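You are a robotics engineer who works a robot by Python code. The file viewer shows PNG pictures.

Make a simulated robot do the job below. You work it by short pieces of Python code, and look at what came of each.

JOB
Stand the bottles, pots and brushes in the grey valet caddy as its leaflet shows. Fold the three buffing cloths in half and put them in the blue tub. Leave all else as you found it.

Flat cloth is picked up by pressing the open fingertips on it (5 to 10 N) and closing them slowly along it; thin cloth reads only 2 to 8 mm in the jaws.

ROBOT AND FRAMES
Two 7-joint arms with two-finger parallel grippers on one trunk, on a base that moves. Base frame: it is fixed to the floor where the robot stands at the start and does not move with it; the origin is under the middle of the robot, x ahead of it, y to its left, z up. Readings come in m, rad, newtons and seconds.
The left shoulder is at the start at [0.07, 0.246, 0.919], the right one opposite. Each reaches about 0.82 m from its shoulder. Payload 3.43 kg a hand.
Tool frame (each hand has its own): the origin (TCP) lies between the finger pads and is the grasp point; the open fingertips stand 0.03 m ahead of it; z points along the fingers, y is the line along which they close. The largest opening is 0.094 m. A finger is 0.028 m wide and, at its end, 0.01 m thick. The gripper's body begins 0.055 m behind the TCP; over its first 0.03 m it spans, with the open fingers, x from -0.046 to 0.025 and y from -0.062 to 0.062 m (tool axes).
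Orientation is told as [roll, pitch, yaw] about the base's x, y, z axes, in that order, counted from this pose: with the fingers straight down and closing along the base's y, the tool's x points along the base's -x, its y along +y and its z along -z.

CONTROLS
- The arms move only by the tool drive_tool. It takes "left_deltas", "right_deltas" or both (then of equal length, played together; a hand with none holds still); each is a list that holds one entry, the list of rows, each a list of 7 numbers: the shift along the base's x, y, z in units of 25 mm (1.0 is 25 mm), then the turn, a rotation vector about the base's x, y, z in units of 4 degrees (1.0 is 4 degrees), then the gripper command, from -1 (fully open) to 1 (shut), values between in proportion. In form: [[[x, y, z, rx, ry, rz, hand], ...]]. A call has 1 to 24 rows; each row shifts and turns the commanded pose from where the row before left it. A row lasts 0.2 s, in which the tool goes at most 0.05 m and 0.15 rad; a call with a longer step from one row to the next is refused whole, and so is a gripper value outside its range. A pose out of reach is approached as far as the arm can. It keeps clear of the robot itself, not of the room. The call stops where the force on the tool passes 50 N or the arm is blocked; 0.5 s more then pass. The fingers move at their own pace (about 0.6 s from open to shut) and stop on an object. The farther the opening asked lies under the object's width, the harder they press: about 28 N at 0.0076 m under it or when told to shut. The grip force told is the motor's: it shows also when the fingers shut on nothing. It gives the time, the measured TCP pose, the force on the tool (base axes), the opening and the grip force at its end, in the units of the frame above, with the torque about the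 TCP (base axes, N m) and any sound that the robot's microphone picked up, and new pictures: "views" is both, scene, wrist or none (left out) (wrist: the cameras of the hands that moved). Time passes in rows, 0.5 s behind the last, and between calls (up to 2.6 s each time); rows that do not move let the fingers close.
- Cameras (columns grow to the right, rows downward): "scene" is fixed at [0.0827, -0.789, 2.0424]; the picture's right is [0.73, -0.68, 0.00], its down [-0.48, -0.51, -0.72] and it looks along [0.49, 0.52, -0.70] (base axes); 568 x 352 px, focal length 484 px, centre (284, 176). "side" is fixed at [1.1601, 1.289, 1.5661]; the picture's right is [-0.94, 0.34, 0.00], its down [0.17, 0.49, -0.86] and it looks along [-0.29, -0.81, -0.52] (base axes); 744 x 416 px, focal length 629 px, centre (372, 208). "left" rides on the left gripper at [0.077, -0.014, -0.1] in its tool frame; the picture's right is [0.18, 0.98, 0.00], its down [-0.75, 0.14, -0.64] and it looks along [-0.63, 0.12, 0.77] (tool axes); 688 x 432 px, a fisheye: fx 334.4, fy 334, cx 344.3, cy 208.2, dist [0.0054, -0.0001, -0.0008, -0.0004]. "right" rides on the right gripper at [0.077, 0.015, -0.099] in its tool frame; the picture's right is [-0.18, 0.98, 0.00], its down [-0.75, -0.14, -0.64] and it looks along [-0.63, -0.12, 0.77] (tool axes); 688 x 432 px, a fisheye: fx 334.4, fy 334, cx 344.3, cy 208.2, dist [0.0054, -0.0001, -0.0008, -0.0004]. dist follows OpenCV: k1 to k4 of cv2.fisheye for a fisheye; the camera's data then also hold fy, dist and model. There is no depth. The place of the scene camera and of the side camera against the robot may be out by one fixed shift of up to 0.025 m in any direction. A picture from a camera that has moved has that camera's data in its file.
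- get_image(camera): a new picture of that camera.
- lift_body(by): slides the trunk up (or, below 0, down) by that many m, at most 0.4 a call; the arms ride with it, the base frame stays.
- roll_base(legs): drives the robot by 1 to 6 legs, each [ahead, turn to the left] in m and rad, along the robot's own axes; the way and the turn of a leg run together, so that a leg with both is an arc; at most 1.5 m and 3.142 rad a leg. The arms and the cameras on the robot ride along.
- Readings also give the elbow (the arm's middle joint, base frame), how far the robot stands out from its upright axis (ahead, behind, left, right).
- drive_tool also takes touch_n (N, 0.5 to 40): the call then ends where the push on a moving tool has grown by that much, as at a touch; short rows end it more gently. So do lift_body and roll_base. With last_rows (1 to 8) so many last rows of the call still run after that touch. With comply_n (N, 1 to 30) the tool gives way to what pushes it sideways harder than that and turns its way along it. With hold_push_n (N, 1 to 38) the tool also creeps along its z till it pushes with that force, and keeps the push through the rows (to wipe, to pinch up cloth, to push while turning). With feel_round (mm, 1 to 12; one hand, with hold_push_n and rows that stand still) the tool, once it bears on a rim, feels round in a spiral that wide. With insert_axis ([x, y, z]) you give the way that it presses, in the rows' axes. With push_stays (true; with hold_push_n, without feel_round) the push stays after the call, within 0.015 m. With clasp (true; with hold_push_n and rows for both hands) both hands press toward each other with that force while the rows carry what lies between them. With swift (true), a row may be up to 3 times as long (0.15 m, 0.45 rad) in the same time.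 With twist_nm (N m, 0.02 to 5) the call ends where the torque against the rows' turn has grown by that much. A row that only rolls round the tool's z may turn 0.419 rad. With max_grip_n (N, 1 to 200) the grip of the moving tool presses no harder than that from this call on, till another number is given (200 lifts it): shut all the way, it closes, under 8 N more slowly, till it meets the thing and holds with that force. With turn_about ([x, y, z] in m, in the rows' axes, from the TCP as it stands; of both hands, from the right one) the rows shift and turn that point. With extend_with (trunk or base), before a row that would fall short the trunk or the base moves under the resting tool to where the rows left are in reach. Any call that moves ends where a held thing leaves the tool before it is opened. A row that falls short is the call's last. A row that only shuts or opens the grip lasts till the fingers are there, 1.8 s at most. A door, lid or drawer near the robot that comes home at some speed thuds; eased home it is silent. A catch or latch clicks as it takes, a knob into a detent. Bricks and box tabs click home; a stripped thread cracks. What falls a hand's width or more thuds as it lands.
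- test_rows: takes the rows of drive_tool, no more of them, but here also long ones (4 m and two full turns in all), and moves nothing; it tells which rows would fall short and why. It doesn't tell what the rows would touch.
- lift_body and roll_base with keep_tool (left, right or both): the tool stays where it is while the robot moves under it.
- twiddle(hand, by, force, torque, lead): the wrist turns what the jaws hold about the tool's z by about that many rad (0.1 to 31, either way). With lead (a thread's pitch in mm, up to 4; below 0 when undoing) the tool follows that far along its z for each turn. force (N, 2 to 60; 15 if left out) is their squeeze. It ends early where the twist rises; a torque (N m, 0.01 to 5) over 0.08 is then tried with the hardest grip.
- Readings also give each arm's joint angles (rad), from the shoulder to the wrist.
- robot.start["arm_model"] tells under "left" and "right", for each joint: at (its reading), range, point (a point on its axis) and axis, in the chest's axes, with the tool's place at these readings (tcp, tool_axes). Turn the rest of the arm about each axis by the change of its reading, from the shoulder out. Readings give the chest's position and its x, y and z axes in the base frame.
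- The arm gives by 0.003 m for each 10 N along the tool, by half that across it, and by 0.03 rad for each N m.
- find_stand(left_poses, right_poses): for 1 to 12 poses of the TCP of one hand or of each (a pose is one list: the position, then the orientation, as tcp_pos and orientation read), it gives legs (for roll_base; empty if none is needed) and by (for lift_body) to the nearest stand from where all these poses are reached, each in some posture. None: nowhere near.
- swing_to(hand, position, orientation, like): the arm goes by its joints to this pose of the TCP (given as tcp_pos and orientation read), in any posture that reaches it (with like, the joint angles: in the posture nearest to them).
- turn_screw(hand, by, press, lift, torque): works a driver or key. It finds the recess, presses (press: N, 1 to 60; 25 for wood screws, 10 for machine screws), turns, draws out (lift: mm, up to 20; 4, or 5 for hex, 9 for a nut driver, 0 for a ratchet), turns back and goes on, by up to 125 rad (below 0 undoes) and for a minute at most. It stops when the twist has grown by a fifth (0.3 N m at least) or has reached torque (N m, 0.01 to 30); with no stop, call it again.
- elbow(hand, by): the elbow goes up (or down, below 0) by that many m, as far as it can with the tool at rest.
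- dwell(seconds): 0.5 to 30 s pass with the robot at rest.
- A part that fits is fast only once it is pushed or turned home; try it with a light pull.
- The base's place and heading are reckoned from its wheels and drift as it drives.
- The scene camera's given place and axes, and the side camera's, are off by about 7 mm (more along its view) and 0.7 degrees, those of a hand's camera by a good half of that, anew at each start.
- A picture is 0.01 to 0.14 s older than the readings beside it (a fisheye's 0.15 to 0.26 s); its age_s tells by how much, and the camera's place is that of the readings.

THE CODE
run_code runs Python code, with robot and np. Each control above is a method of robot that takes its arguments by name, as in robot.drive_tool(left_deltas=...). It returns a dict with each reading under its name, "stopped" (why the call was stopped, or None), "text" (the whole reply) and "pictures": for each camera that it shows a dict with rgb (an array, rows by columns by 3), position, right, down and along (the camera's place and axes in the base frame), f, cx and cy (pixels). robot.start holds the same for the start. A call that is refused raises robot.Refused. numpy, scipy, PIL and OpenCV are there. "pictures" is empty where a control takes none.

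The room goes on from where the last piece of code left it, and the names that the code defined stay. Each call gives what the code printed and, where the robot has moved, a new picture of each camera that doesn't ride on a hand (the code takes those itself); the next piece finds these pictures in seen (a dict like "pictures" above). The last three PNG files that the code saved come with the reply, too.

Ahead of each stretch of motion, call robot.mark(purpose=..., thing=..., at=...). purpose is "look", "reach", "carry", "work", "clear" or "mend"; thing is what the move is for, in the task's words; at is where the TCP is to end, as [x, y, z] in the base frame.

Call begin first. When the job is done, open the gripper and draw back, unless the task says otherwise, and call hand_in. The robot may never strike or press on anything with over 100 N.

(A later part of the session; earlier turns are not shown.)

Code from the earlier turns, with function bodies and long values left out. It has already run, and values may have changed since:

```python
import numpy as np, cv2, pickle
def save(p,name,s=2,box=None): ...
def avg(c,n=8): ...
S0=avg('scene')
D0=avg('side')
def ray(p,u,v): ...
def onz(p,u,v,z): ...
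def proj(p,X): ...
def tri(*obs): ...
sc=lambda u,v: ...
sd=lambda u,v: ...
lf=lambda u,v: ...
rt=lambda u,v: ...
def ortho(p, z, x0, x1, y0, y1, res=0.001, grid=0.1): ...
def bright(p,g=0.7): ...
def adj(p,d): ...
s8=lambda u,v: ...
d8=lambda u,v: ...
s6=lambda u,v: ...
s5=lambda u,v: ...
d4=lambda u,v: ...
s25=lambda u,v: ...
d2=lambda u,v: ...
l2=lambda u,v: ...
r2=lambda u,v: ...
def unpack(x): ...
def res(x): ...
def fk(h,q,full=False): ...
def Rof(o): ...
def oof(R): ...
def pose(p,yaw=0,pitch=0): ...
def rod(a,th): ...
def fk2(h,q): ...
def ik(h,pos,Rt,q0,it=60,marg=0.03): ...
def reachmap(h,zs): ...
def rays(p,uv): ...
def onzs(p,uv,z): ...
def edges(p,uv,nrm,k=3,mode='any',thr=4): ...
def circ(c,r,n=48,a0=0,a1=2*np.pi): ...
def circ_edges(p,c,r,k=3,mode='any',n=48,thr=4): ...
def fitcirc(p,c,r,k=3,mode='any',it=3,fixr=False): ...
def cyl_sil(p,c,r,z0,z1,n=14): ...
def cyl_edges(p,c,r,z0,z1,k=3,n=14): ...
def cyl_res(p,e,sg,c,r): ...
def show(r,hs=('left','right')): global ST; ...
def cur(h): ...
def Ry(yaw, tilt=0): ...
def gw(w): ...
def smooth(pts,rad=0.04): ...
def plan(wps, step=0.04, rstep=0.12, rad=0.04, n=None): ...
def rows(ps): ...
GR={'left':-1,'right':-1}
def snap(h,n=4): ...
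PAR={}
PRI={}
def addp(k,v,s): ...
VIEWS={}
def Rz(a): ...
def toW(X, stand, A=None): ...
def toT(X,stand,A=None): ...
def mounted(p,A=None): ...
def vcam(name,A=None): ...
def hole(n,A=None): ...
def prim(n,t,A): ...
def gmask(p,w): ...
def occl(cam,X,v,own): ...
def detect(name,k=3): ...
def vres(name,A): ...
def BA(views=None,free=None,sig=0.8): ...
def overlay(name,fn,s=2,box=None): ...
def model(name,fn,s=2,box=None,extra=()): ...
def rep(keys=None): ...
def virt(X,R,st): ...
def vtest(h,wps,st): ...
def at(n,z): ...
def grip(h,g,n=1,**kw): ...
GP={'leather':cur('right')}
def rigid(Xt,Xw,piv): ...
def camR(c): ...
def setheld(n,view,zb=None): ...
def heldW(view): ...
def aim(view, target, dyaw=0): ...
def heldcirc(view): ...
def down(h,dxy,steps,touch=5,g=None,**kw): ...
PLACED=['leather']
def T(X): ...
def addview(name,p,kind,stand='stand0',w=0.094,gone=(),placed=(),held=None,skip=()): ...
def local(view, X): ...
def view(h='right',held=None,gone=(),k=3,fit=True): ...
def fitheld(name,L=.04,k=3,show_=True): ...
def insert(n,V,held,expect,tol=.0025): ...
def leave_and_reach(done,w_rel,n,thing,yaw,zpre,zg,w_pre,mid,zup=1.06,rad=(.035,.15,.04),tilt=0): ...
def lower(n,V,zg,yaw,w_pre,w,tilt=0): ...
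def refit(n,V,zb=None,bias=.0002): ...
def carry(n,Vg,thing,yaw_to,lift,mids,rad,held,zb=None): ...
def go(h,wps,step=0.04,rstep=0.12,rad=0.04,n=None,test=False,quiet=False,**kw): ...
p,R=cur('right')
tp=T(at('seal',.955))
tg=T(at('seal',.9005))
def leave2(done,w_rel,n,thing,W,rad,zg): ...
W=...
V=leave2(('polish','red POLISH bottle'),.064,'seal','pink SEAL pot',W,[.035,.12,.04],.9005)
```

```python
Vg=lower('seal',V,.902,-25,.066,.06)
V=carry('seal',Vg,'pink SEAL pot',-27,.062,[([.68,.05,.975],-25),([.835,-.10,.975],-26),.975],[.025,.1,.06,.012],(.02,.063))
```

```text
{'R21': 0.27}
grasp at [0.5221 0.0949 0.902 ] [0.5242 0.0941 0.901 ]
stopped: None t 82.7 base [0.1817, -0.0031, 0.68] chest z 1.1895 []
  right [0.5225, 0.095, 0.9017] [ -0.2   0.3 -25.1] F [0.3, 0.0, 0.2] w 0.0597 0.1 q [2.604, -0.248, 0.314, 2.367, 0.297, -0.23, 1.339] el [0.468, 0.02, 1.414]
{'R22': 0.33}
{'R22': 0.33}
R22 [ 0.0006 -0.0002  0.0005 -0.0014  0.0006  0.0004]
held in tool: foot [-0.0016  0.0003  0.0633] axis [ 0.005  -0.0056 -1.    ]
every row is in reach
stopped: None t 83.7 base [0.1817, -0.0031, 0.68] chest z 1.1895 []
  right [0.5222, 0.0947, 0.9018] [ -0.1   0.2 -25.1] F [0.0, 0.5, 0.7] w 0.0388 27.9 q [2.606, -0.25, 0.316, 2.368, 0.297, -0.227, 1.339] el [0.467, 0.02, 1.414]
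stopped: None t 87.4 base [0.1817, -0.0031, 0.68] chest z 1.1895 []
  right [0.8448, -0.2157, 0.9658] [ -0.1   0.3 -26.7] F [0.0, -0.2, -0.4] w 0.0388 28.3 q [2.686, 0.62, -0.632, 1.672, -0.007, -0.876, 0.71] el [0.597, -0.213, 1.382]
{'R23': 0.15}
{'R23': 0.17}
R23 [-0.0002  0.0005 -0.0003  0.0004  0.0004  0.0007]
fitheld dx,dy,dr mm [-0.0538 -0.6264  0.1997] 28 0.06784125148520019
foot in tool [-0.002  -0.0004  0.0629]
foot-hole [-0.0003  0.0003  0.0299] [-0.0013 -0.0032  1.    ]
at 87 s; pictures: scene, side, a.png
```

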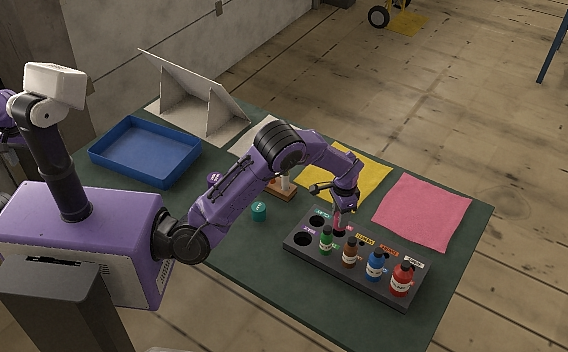

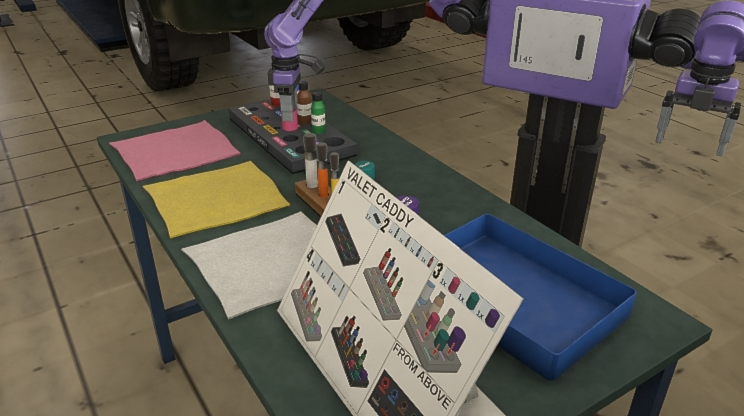

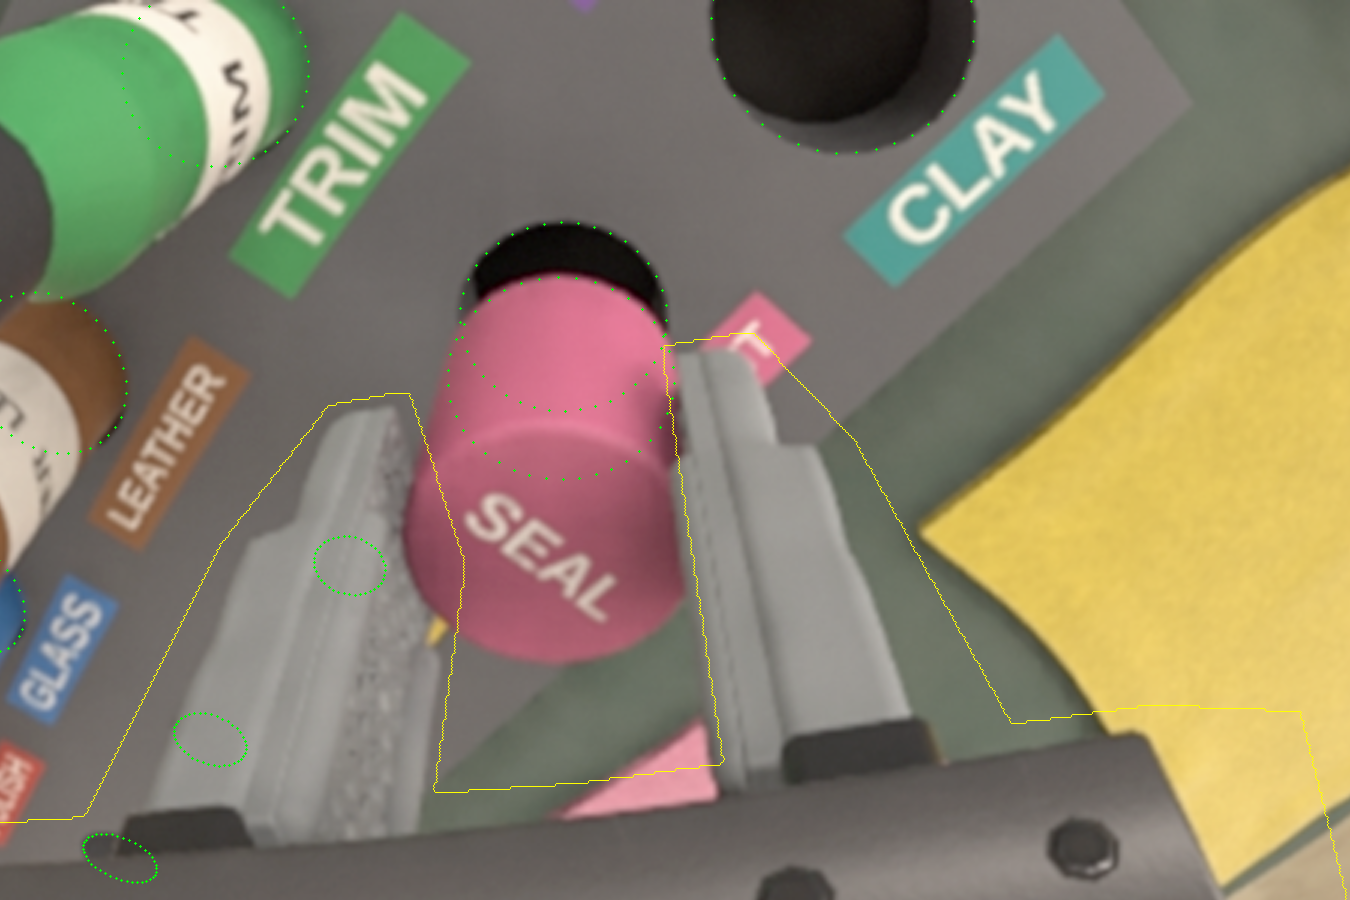

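```python
V2,ok=insert('seal',V,(.02,.063),GP['seal'][0][2]+.0065);print(ok)
save(bright(snap('right')),'b.png')
if ok:
    p,R=cur('right');tp=T(at('clay',.955))
    W=[(np.r_[p[:2],.975],R,gw(.056)),([.83,-.10,.98],Ry(-25),gw(.075)),(np.r_[tp[:2],.975],Ry(-25),gw(.075)),(tp,Ry(-25),gw(.075))]
    V=leave2(('seal','pink SEAL pot'),.056,'clay','teal CLAY pot',W,[.025,.06,.03],.902)
    if V: model(V,'a.png')
```

```text
stopped: None t 88.6 base [0.1817, -0.0031, 0.68] chest z 1.1895 []
  right [0.8454, -0.2162, 0.9417] [ -0.1   0.3 -26.7] F [0.2, -0.6, -0.1] w 0.0388 28.3 q [2.627, 0.653, -0.607, 1.658, -0.023, -0.822, 0.695] el [0.608, -0.213, 1.369]
{'R24': 0.1}
{'R24': 0.1}
R24 [ 0.0001  0.0001 -0.      0.0001 -0.0001  0.    ]
foot-hole [ 0.0006 -0.0007  0.0062] [-0.0011 -0.0031  1.    ]
stopped: stopped in row 15 (right hand): the force on the tool changed by as much as was asked; the commanded pose now lies on the row's line, as far along as the tool got t 92.2 base [0.1817, -0.0031, 0.68] chest z 1.1894 []
  right [0.8447, -0.2146, 0.9091] [ -0.2   0.1 -26.8] F [0.0, -1.2, 0.5] w 0.0388 28.6 q [2.534, 0.688, -0.565, 1.639, -0.04, -0.745, 0.677] el [0.623, -0.21, 1.351]
  T [0.12, 0.03, 0.0]
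sank 0.03259999999999996 above expected 0.0008000000000000229
True
every row is in reach
stopped: None t 92.7 base [0.1817, -0.0031, 0.68] chest z 1.1895 []
  right [0.8449, -0.2146, 0.9079] [ -0.3   0.1 -26.8] F [0.3, -0.5, 0.4] w 0.0557 0.2 q [2.531, 0.689, -0.564, 1.639, -0.042, -0.742, 0.677] el [0.623, -0.21, 1.35]
stopped: None t 95.2 base [0.1817, -0.0031, 0.68] chest z 1.1895 []
  right [0.7243, 0.0256, 0.9542] [  0.1   0.1 -25.2] F [0.3, -0.5, 0.5] w 0.0749 0.2 q [2.581, 0.117, -0.171, 2.035, 0.15, -0.621, 1.08] el [0.551, -0.066, 1.417]
{'R25': 0.27}
{'R25': 0.27}
R25 [ 0.0008 -0.0007  0.0002 -0.0015 -0.0012  0.0001]
at 95 s; pictures: scene, side, b.png, a.png
```

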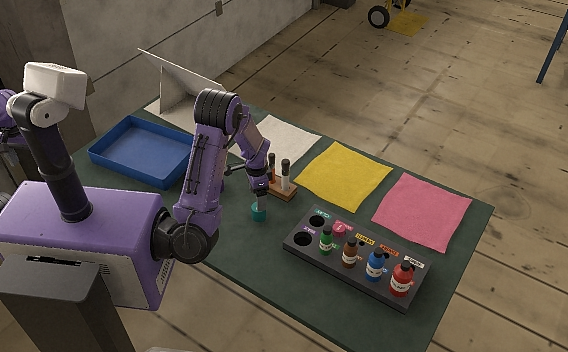

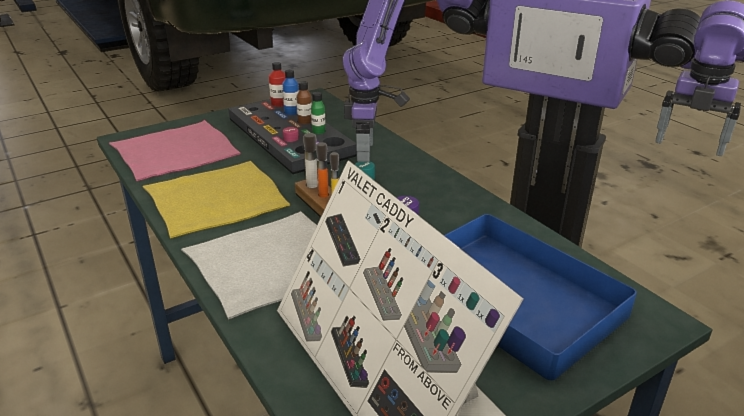

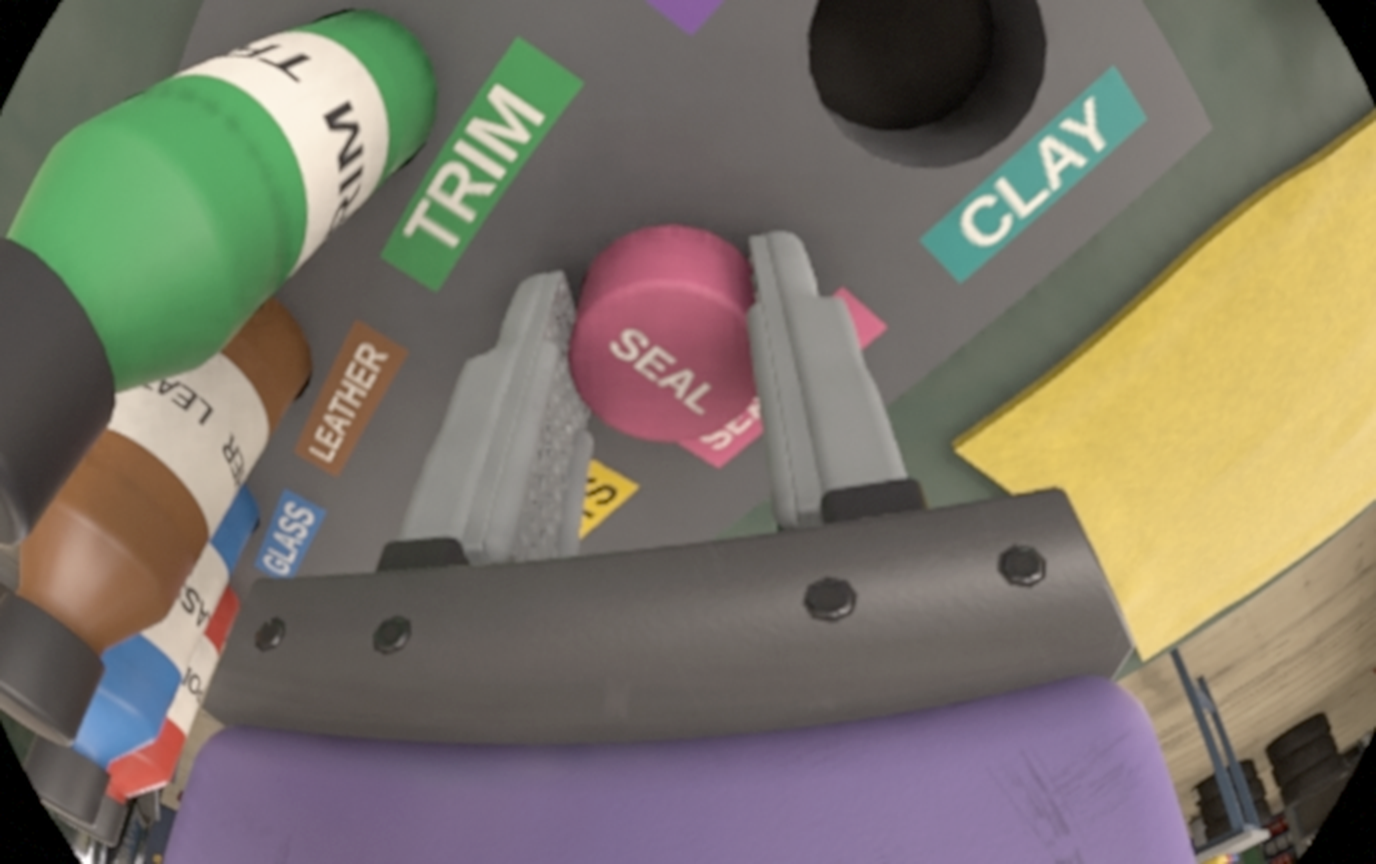

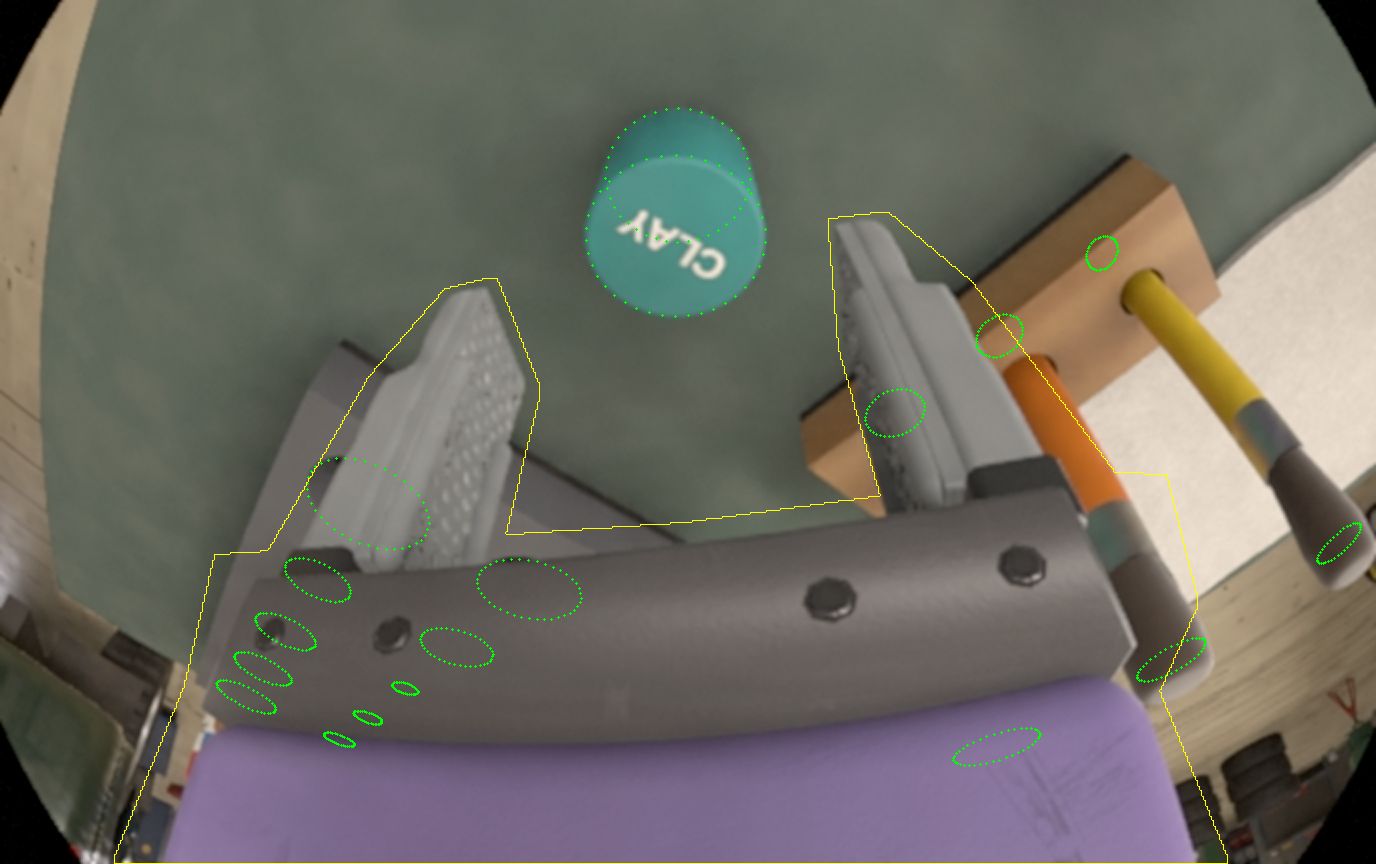

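```python
Vg=lower('clay',V,.902,-25,.072,.068)
V=carry('clay',Vg,'teal CLAY pot',-27,.066,[.972],[.03,.025],(.024,.063))
```

```text
{'R25': 0.27}
grasp at [0.7238 0.027  0.9006] [0.7246 0.0257 0.901 ]
stopped: None t 96.5 base [0.1817, -0.0031, 0.68] chest z 1.1895 []
  right [0.7238, 0.027, 0.9013] [ -0.2  -0.2 -24.8] F [0.6, -0.2, 0.1] w 0.0678 0.0 q [2.421, 0.127, -0.152, 1.995, 0.122, -0.482, 1.037] el [0.579, -0.046, 1.385]
{'R26': 0.29}
{'R26': 0.26}
R26 [-0.0005 -0.      0.0007 -0.0006 -0.0001 -0.0002]
held in tool: foot [-0.0015 -0.0003  0.0632] axis [-0.0034 -0.0045 -1.    ]
every row is in reach
stopped: None t 97.4 base [0.1817, -0.0031, 0.68] chest z 1.1895 []
  right [0.7237, 0.027, 0.9013] [ -0.2  -0.3 -24.8] F [0.3, -0.9, 0.5] w 0.0465 27.2 q [2.421, 0.127, -0.152, 1.995, 0.122, -0.482, 1.038] el [0.579, -0.046, 1.385]
stopped: None t 99.6 base [0.1817, -0.0031, 0.68] chest z 1.1897 []
  right [0.8283, -0.1371, 0.9648] [ -0.1  -0.1 -26.7] F [0.2, -0.2, -0.9] w 0.0465 27.8 q [2.616, 0.468, -0.501, 1.777, 0.044, -0.801, 0.819] el [0.595, -0.165, 1.395]
{'R27': 0.72}
{'R27': 0.76}
R27 [-0.0001  0.0003 -0.0001  0.0003  0.0001 -0.0001]
fitheld dx,dy,dr mm [-0.1308 -0.2553  0.1726] 28 0.053377478039332495
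foot in tool [-0.0017 -0.0006  0.0625]
foot-hole [0.0006 0.0002 0.0296] [ 0.0025 -0.0025  1.    ]
at 100 s; pictures: scene, side, a.png
```

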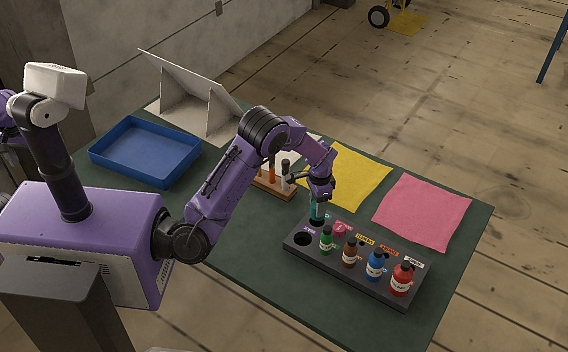

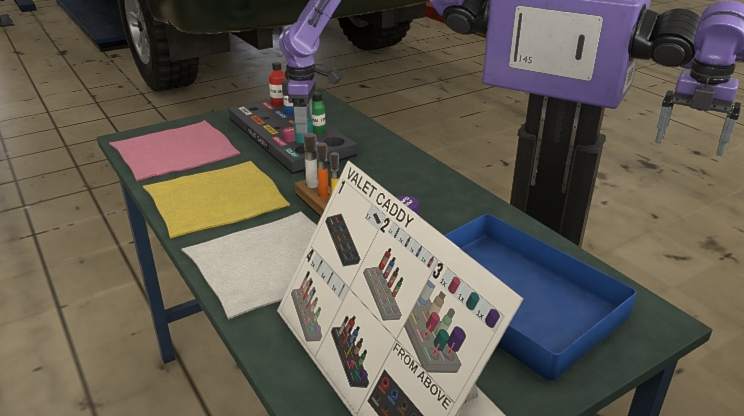

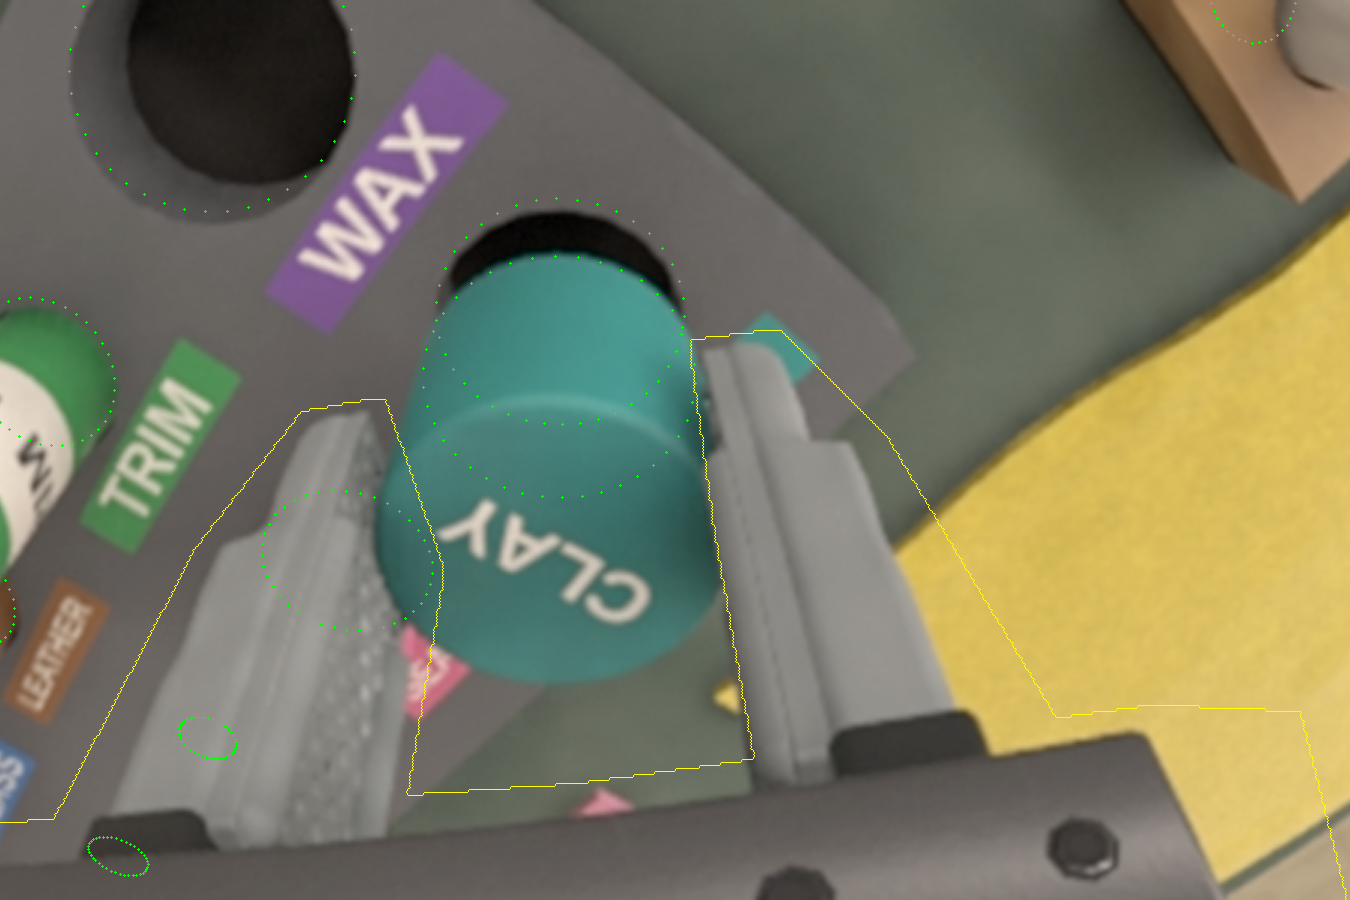

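```python
S3=avg('scene');D3=avg('side')
def shift(a,b,box):
    A=cv2.cvtColor(a['rgb'][box[1]:box[3],box[0]:box[2]],cv2.COLOR_RGB2GRAY).astype(np.float32);B=cv2.cvtColor(b['rgb'][box[1]:box[3],box[0]:box[2]],cv2.COLOR_RGB2GRAY).astype(np.float32)
    M=np.eye(2,3,dtype=np.float32);c,M=cv2.findTransformECC(A,B,M,cv2.MOTION_TRANSLATION);return round(c,3),M[:,2]
for nm,box in dict(wax=(283,222,316,252),near=(340,275,385,305),rims=(400,252,436,272),dash=(378,240,400,258)).items(): print(nm,shift(S0,S3,box))
print('side',shift(D0,D3,(228,103,268,140)),shift(D0,D3,(326,130,360,158)))
PRI['v'+V]=(np.zeros(6),np.array([.002]*2+[.0006]+[.0015]*3))
for k in (6,4,2): detect(V,k);BA([V],['v'+V]);print(PAR['v'+V])
print([(o[0],len(o[3])) for o in VIEWS[V]['ob']])
overlay(V,'a.png');print(heldW(V)[0]-hole('hclay'))
```

```text
wax (0.994, array([0.0215, 0.0197], dtype=float32))
near (0.678, array([4.3356, 2.3299], dtype=float32))
rims (0.909, array([-0.0131, -0.262 ], dtype=float32))
dash (0.795, array([ 0.4843, -0.1811], dtype=float32))
side (0.993, array([-0.0238, -0.005 ], dtype=float32)) (0.941, array([0.137 , 0.1481], dtype=float32))
{'R27': 0.22}
[-0.002   0.0022  0.      0.0002 -0.0001  0.0002]
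{'R27': 0.25}
[-0.0021  0.0022 -0.      0.0002 -0.0002  0.0007]
{'R27': 0.24}
[-0.0021  0.0022 -0.      0.0002 -0.0002  0.0007]
[('hwax', 24), ('hclay', 12), ('rims', 12)]
[-0.0013  0.0021  0.0297]
at 100 s; pictures: a.png
```

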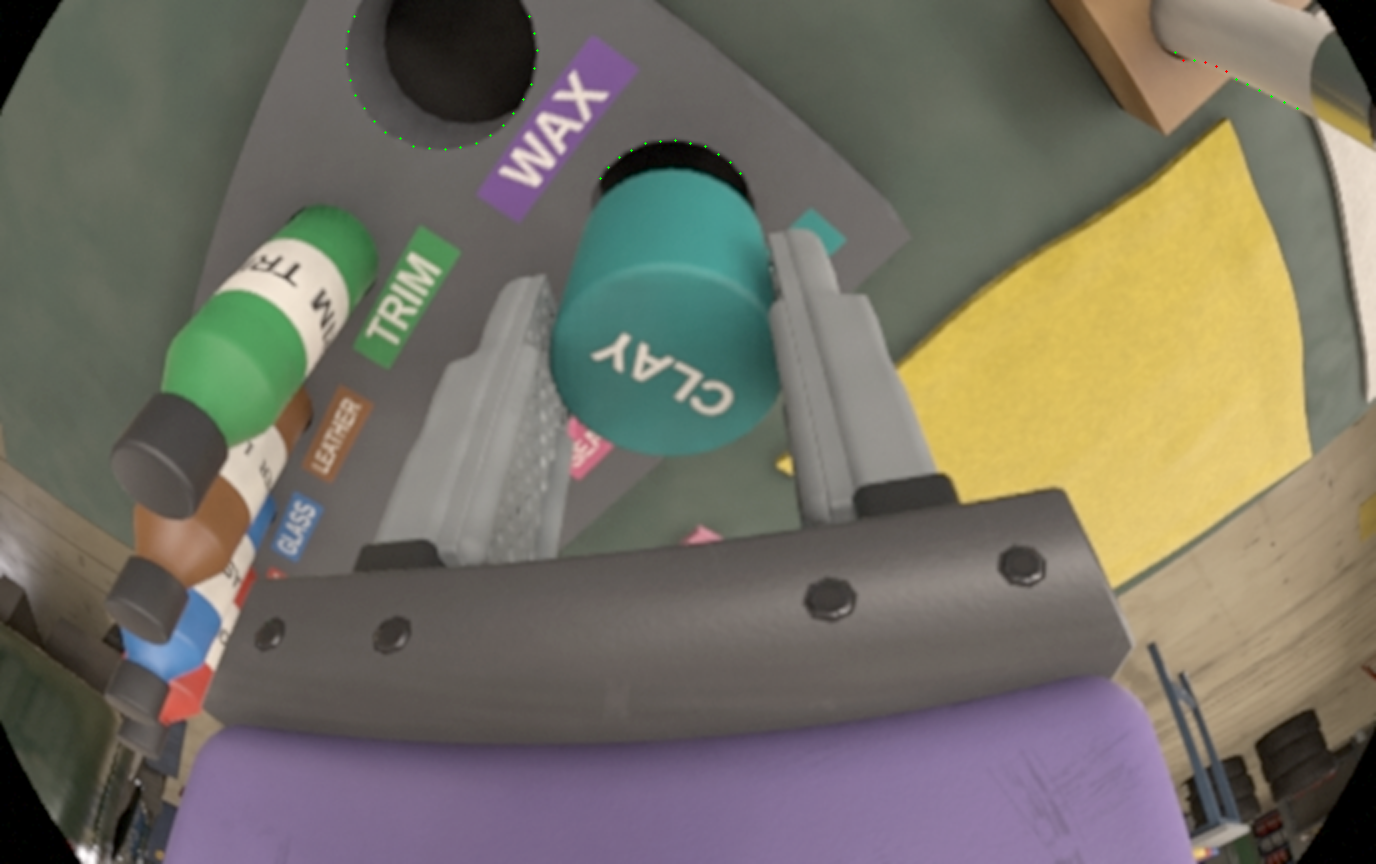

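```python
V=view(held=(.024,.063),gone=['clay'],k=5);print(VIEWS[V]['p']['position'],VIEWS['R27']['p']['position'],VIEWS[V]['p']['age_s'])
print(shift(VIEWS[V]['p'],VIEWS['R27']['p'],(160,0,330,110)))
print(heldW(V)[0]-hole('hclay'));model(V,'a.png',3,(150,0,600,300),extra=heldcirc(V))
```

```text
{'R28': 0.29}
{'R28': 0.27}
R28 [-0.0016  0.0016 -0.0003  0.0018  0.0017  0.0006]
[ 0.7651 -0.0891  1.0645] [ 0.7651 -0.0891  1.0645] 0.229
(1.0, array([-0.007 , -0.0007], dtype=float32))
[-0.0011  0.0017  0.0292]
at 100 s; pictures: a.png
```

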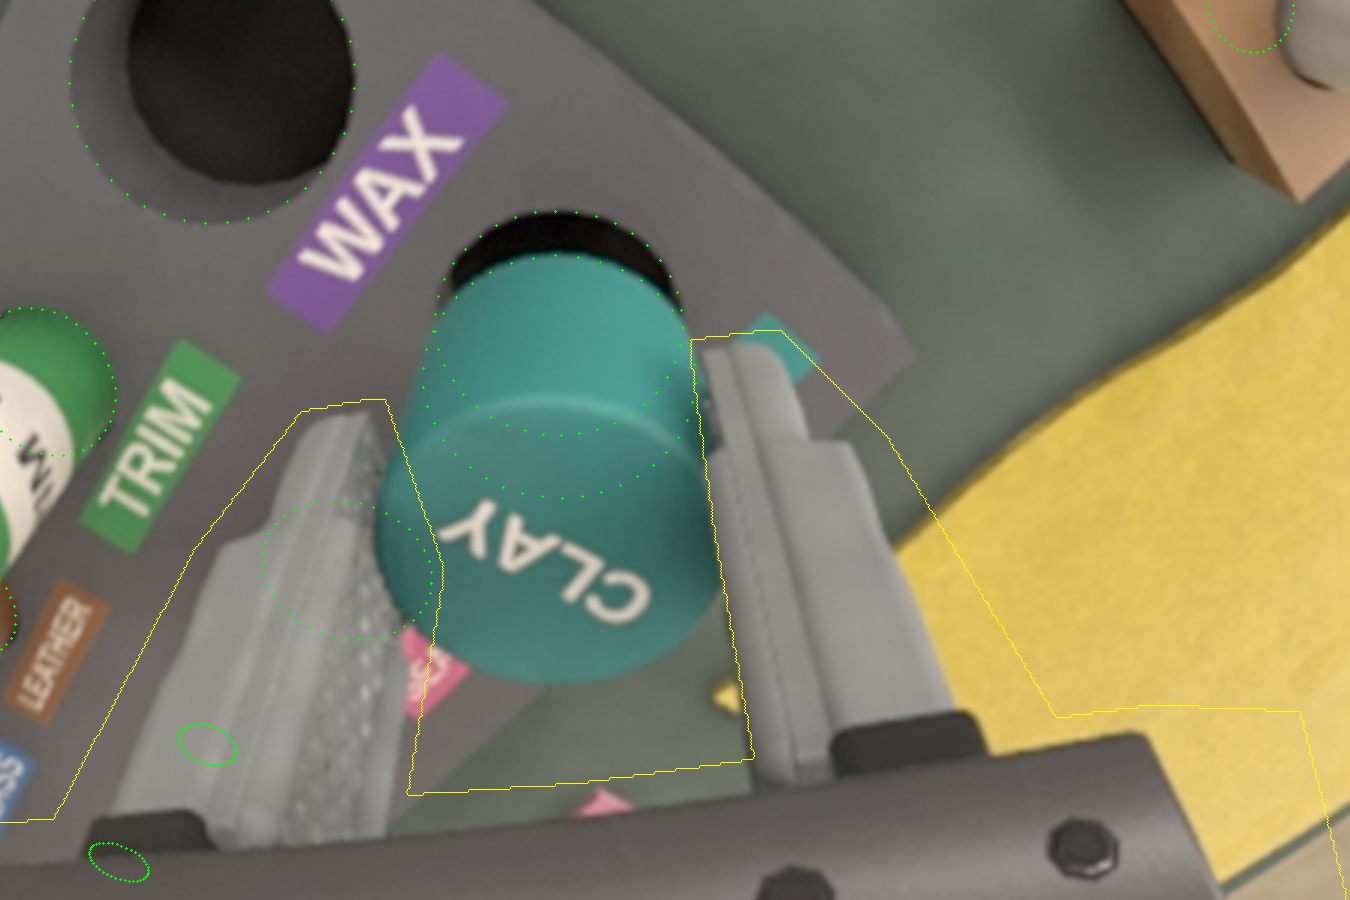

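```python
r=robot.dwell(seconds=0.5);show(r,('right',))
V=view(held=(.024,.063),gone=['clay'],k=5)
print(shift(VIEWS[V]['p'],VIEWS['R27']['p'],(160,0,330,110)))
print(heldW(V)[0]-hole('hclay'));model(V,'a.png',3,(150,0,600,300),extra=heldcirc(V))
```

```text
stopped: None t 100.1 base [0.1817, -0.0031, 0.68] chest z 1.1897 []
  right [0.8283, -0.1372, 0.9647] [ -0.2  -0.1 -26.8] F [0.2, -0.2, -0.7] w 0.0465 27.9 q [2.616, 0.468, -0.501, 1.777, 0.044, -0.799, 0.819] el [0.595, -0.165, 1.395]
{'R29': 0.23}
{'R29': 0.23}
R29 [-0.0002 -0.     -0.0002  0.     -0.0002  0.0007]
(0.99, array([-1.1719,  4.79  ], dtype=float32))
[ 0.0007 -0.0003  0.0294]
at 100 s; pictures: scene, side, a.png
```

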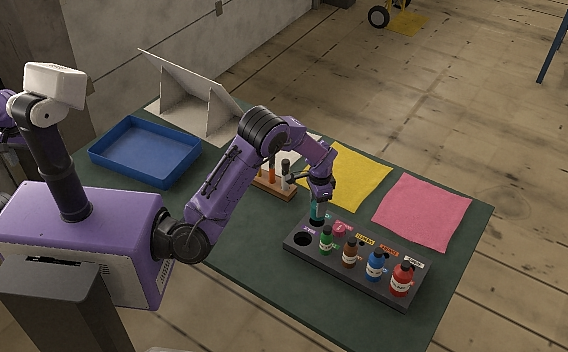

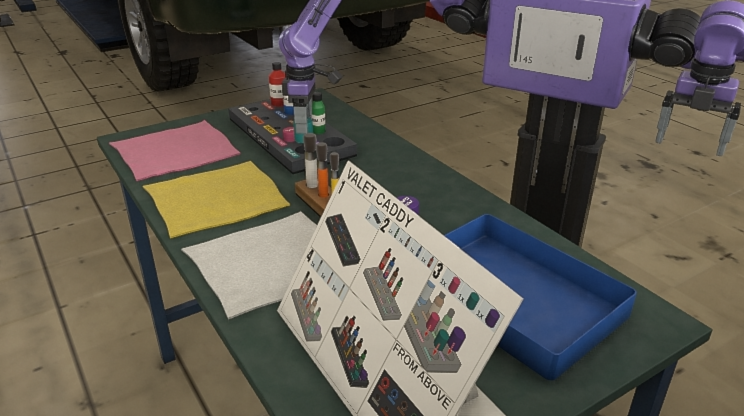

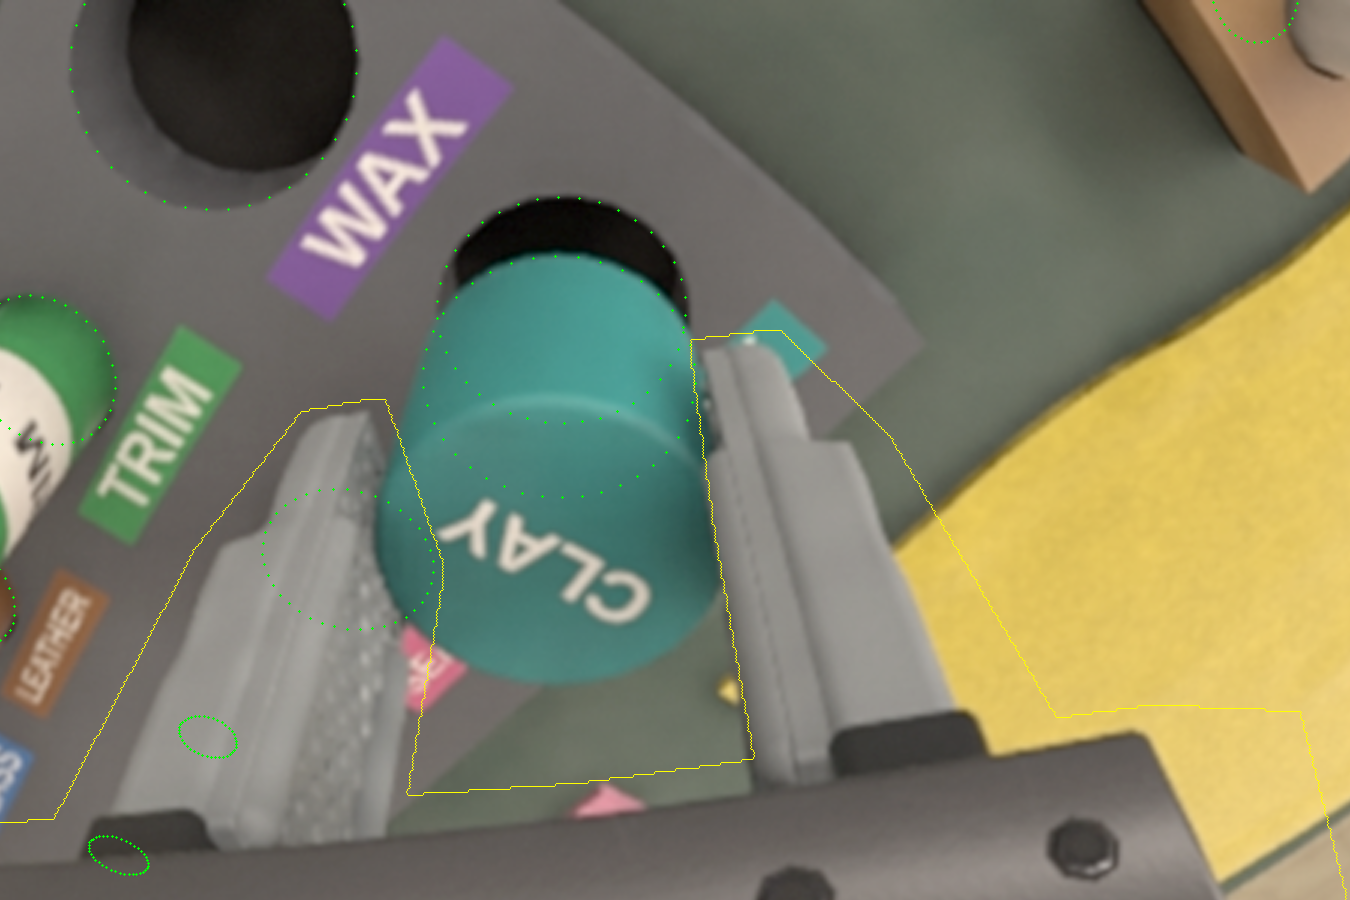

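```python
for n in ('R27','R28'): del VIEWS[n];del PAR['v'+n]
def go(h,wps,step=0.04,rstep=0.12,rad=0.04,n=None,test=False,settle=1,**kw):
    p,R=cur(h);w=[(p,R,GR[h])]+[(np.array(w[0],float),w[1],w[2]) for w in wps]
    rw=rows(plan(w,step,rstep,rad,n))
    if len(rw)>24-settle:
        r2=rows(plan(w,step,rstep,rad,24-settle));a=np.array(r2)
        if test or (np.linalg.norm(a[:,:3],axis=1).max()*.025<.0495 and np.radians(np.linalg.norm(a[:,3:6],axis=1).max()*4)<.148): rw=r2
    if test: return robot.test_rows(**{h+'_deltas':[rw]})['text']
    rw=rw+[[0,0,0,0,0,0,rw[-1][6]]]*settle
    for i in range(0,len(rw),24):
        r=robot.drive_tool(**{h+'_deltas':[rw[i:i+24]]},**kw)
        if r['stopped']: break
    GR[h]=wps[-1][2];show(r,(h,))
    ex=[l for l in r['text'].split('\n') if not l.startswith(('left_','right_','time_s','trunk tr','robot x','stands out','chest ')) and 'joints allow' not in l]
    if ex: print('  TEXT',ex)
    return r
V2,ok=insert('clay',V,(.024,.063),GP['clay'][0][2]+.0065);print(ok)
save(bright(snap('right')),'b.png')
if ok:
    p,R=cur('right');tp=T(at('wax',.96))
    W=[(np.r_[p[:2],.975],R,gw(.064)),([.71,.0,.985],Ry(10),gw(.08)),(np.r_[tp[:2],.98],Ry(50),gw(.085)),(tp,Ry(50),gw(.085))]
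    V=leave2(('clay','teal CLAY pot'),.064,'wax','purple WAX pot',W,[.025,.1,.03],.904)
    if V: model(V,'a.png')
```

```text
stopped: None t 101.3 base [0.1817, -0.0031, 0.68] chest z 1.1897 []
  right [0.8279, -0.1367, 0.9413] [ -0.1  -0.1 -26.7] F [0.8, -0.4, 0.1] w 0.0465 28.0 q [2.555, 0.49, -0.48, 1.768, 0.03, -0.74, 0.801] el [0.606, -0.162, 1.383]
{'R30': 0.34}
{'R30': 0.32}
R30 [-0.0008 -0.0005  0.0006 -0.001   0.0008  0.001 ]
foot-hole [-0.0004 -0.0004  0.0069] [ 0.0022 -0.001   1.0001]
stopped: stopped in row 15 (right hand): the force on the tool changed by as much as was asked; the commanded pose now lies on the row's line, as far along as the tool got t 104.9 base [0.1817, -0.0031, 0.68] chest z 1.1896 []
  right [0.8282, -0.1362, 0.909] [  0.   -0.4 -26.7] F [1.2, -0.8, 1.1] w 0.0465 27.4 q [2.466, 0.524, -0.449, 1.745, 0.016, -0.663, 0.777] el [0.622, -0.159, 1.364]
  T [0.07, 0.1, 0.01]
sank 0.032299999999999995 above expected 0.0012000000000000899
True
every row is in reach
stopped: None t 105.8 base [0.1817, -0.0031, 0.68] chest z 1.1897 []
  right [0.8276, -0.1369, 0.9087] [ -0.1  -0.4 -26.7] F [1.6, -0.1, 0.7] w 0.0635 0.0 q [2.466, 0.524, -0.45, 1.747, 0.014, -0.66, 0.775] el [0.622, -0.159, 1.364]
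stopped: None t 109.5 base [0.1817, -0.0031, 0.68] chest z 1.1891 []
  right [0.7033, 0.2263, 0.9585] [ 0.1  0.3 49.7] F [0.1, 0.2, 0.4] w 0.0838 0.0 q [2.292, 0.037, 0.291, 1.536, -0.08, -0.951, 0.468] el [0.574, 0.0, 1.359]
{'R31': 0.47}
{'R31': 0.42}
R31 [-0.0005  0.0001 -0.0009 -0.0003  0.0007  0.0003]
at 109 s; pictures: scene, side, b.png, a.png
```

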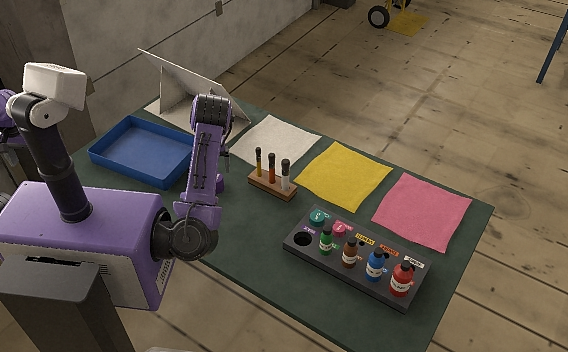

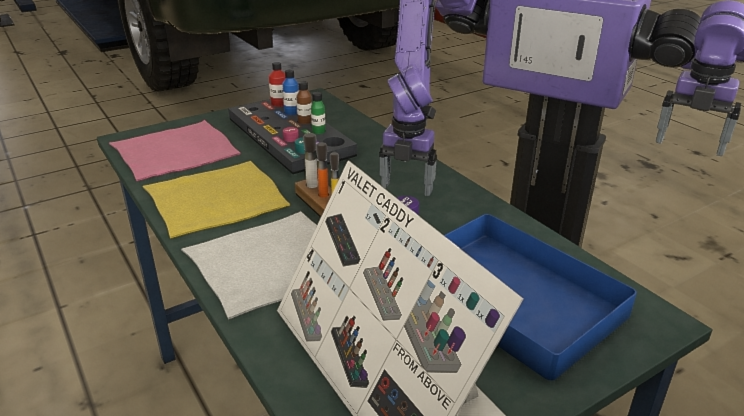

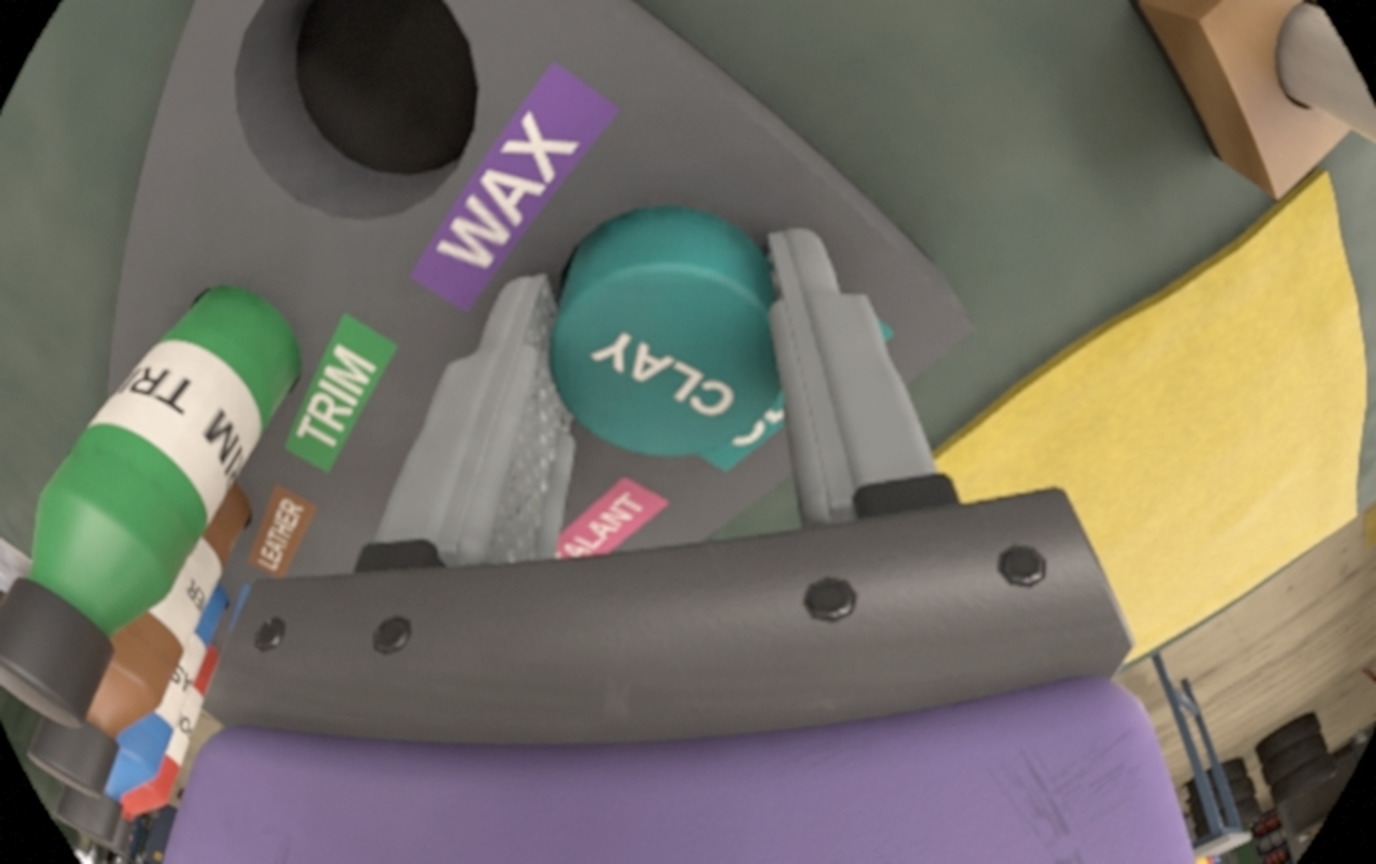

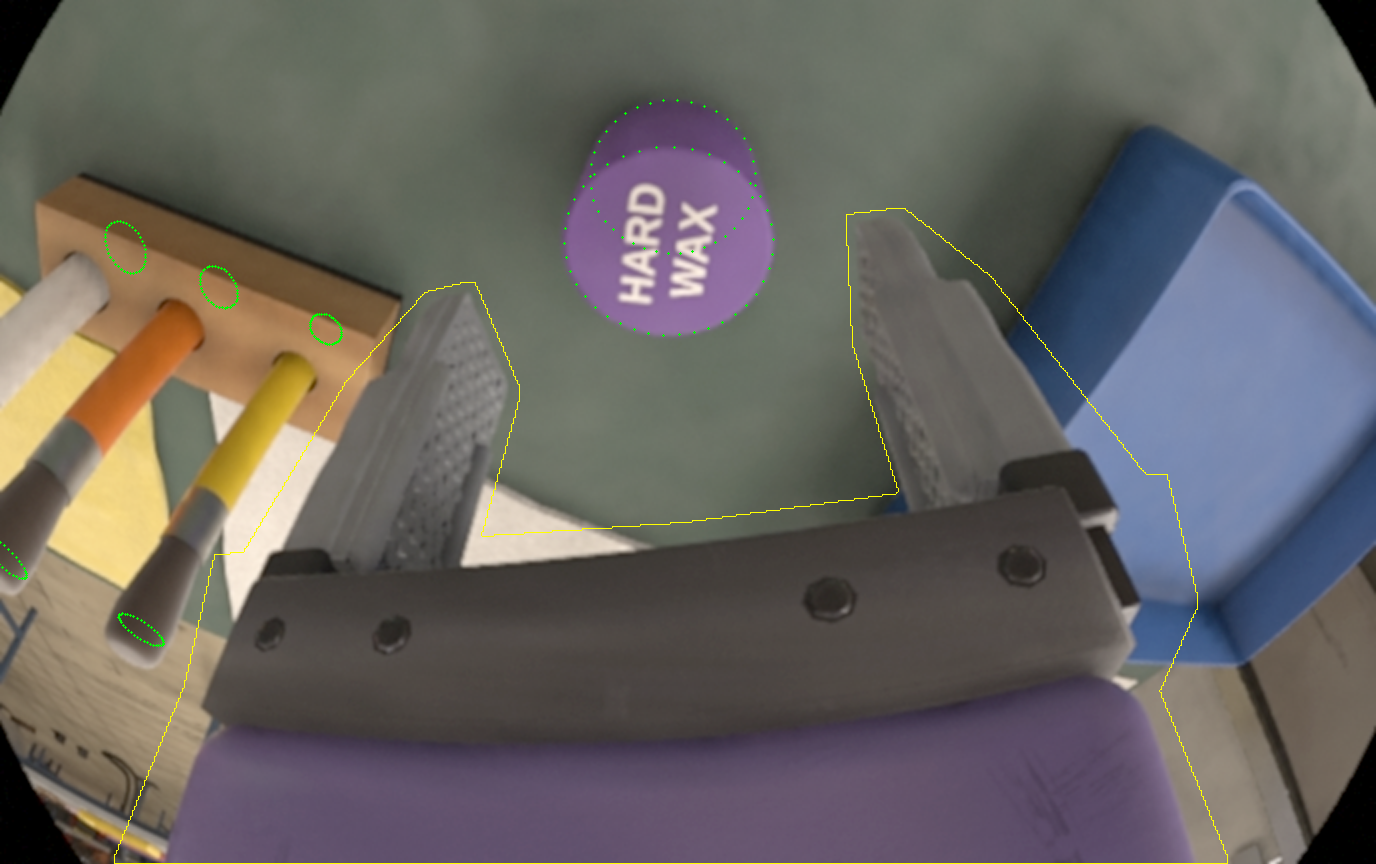

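```python
Vg=lower('wax',V,.903,50,.082,.076)
V=carry('wax',Vg,'purple WAX pot',56,.066,[.973],[.03,.025],(.028,.064))
```

```text
{'R31': 0.41}
grasp at [0.7035 0.2263 0.9029] [0.7032 0.2261 0.902 ]
stopped: None t 110.8 base [0.1817, -0.0031, 0.68] chest z 1.189 []
  right [0.7033, 0.2264, 0.903] [ 0.  -0.1 50.2] F [0.4, 0.3, 1.0] w 0.0775 0.1 q [2.164, 0.019, 0.276, 1.504, -0.152, -0.829, 0.449] el [0.586, 0.016, 1.328]
{'R32': 0.55}
{'R32': 0.42}
R32 [-0.      0.0008  0.0005  0.0014 -0.0003  0.0003]
held in tool: foot [ 0.0012 -0.0008  0.0647] axis [-0.0032  0.0007 -0.9999]
every row is in reach
stopped: None t 111.8 base [0.1817, -0.0031, 0.68] chest z 1.189 []
  right [0.7036, 0.2263, 0.9032] [ 0.  -0.1 50.2] F [0.3, 0.0, 1.4] w 0.0545 28.6 q [2.164, 0.019, 0.276, 1.503, -0.152, -0.831, 0.447] el [0.586, 0.016, 1.328]
stopped: None t 115.1 base [0.1817, -0.0031, 0.68] chest z 1.19 []
  right [0.7459, -0.1566, 0.966] [-0.2 -0.2 55.8] F [0.5, -0.4, -0.6] w 0.0545 28.6 q [2.934, 0.543, -0.6, 2.124, -0.393, -0.686, -0.367] el [0.549, -0.229, 1.419]
{'R33': 0.4}
{'R33': 0.31}
R33 [-0.0013  0.0008 -0.0005  0.0015  0.0022 -0.0008]
fitheld dx,dy,dr mm [-0.78    0.6562  0.0687] 26 0.1224955866545938
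foot in tool [ 0.0002 -0.      0.0643]
foot-hole [-0.0013  0.0011  0.0285] [-0.0009  0.0012  0.9999]
at 115 s; pictures: scene, side, a.png
```

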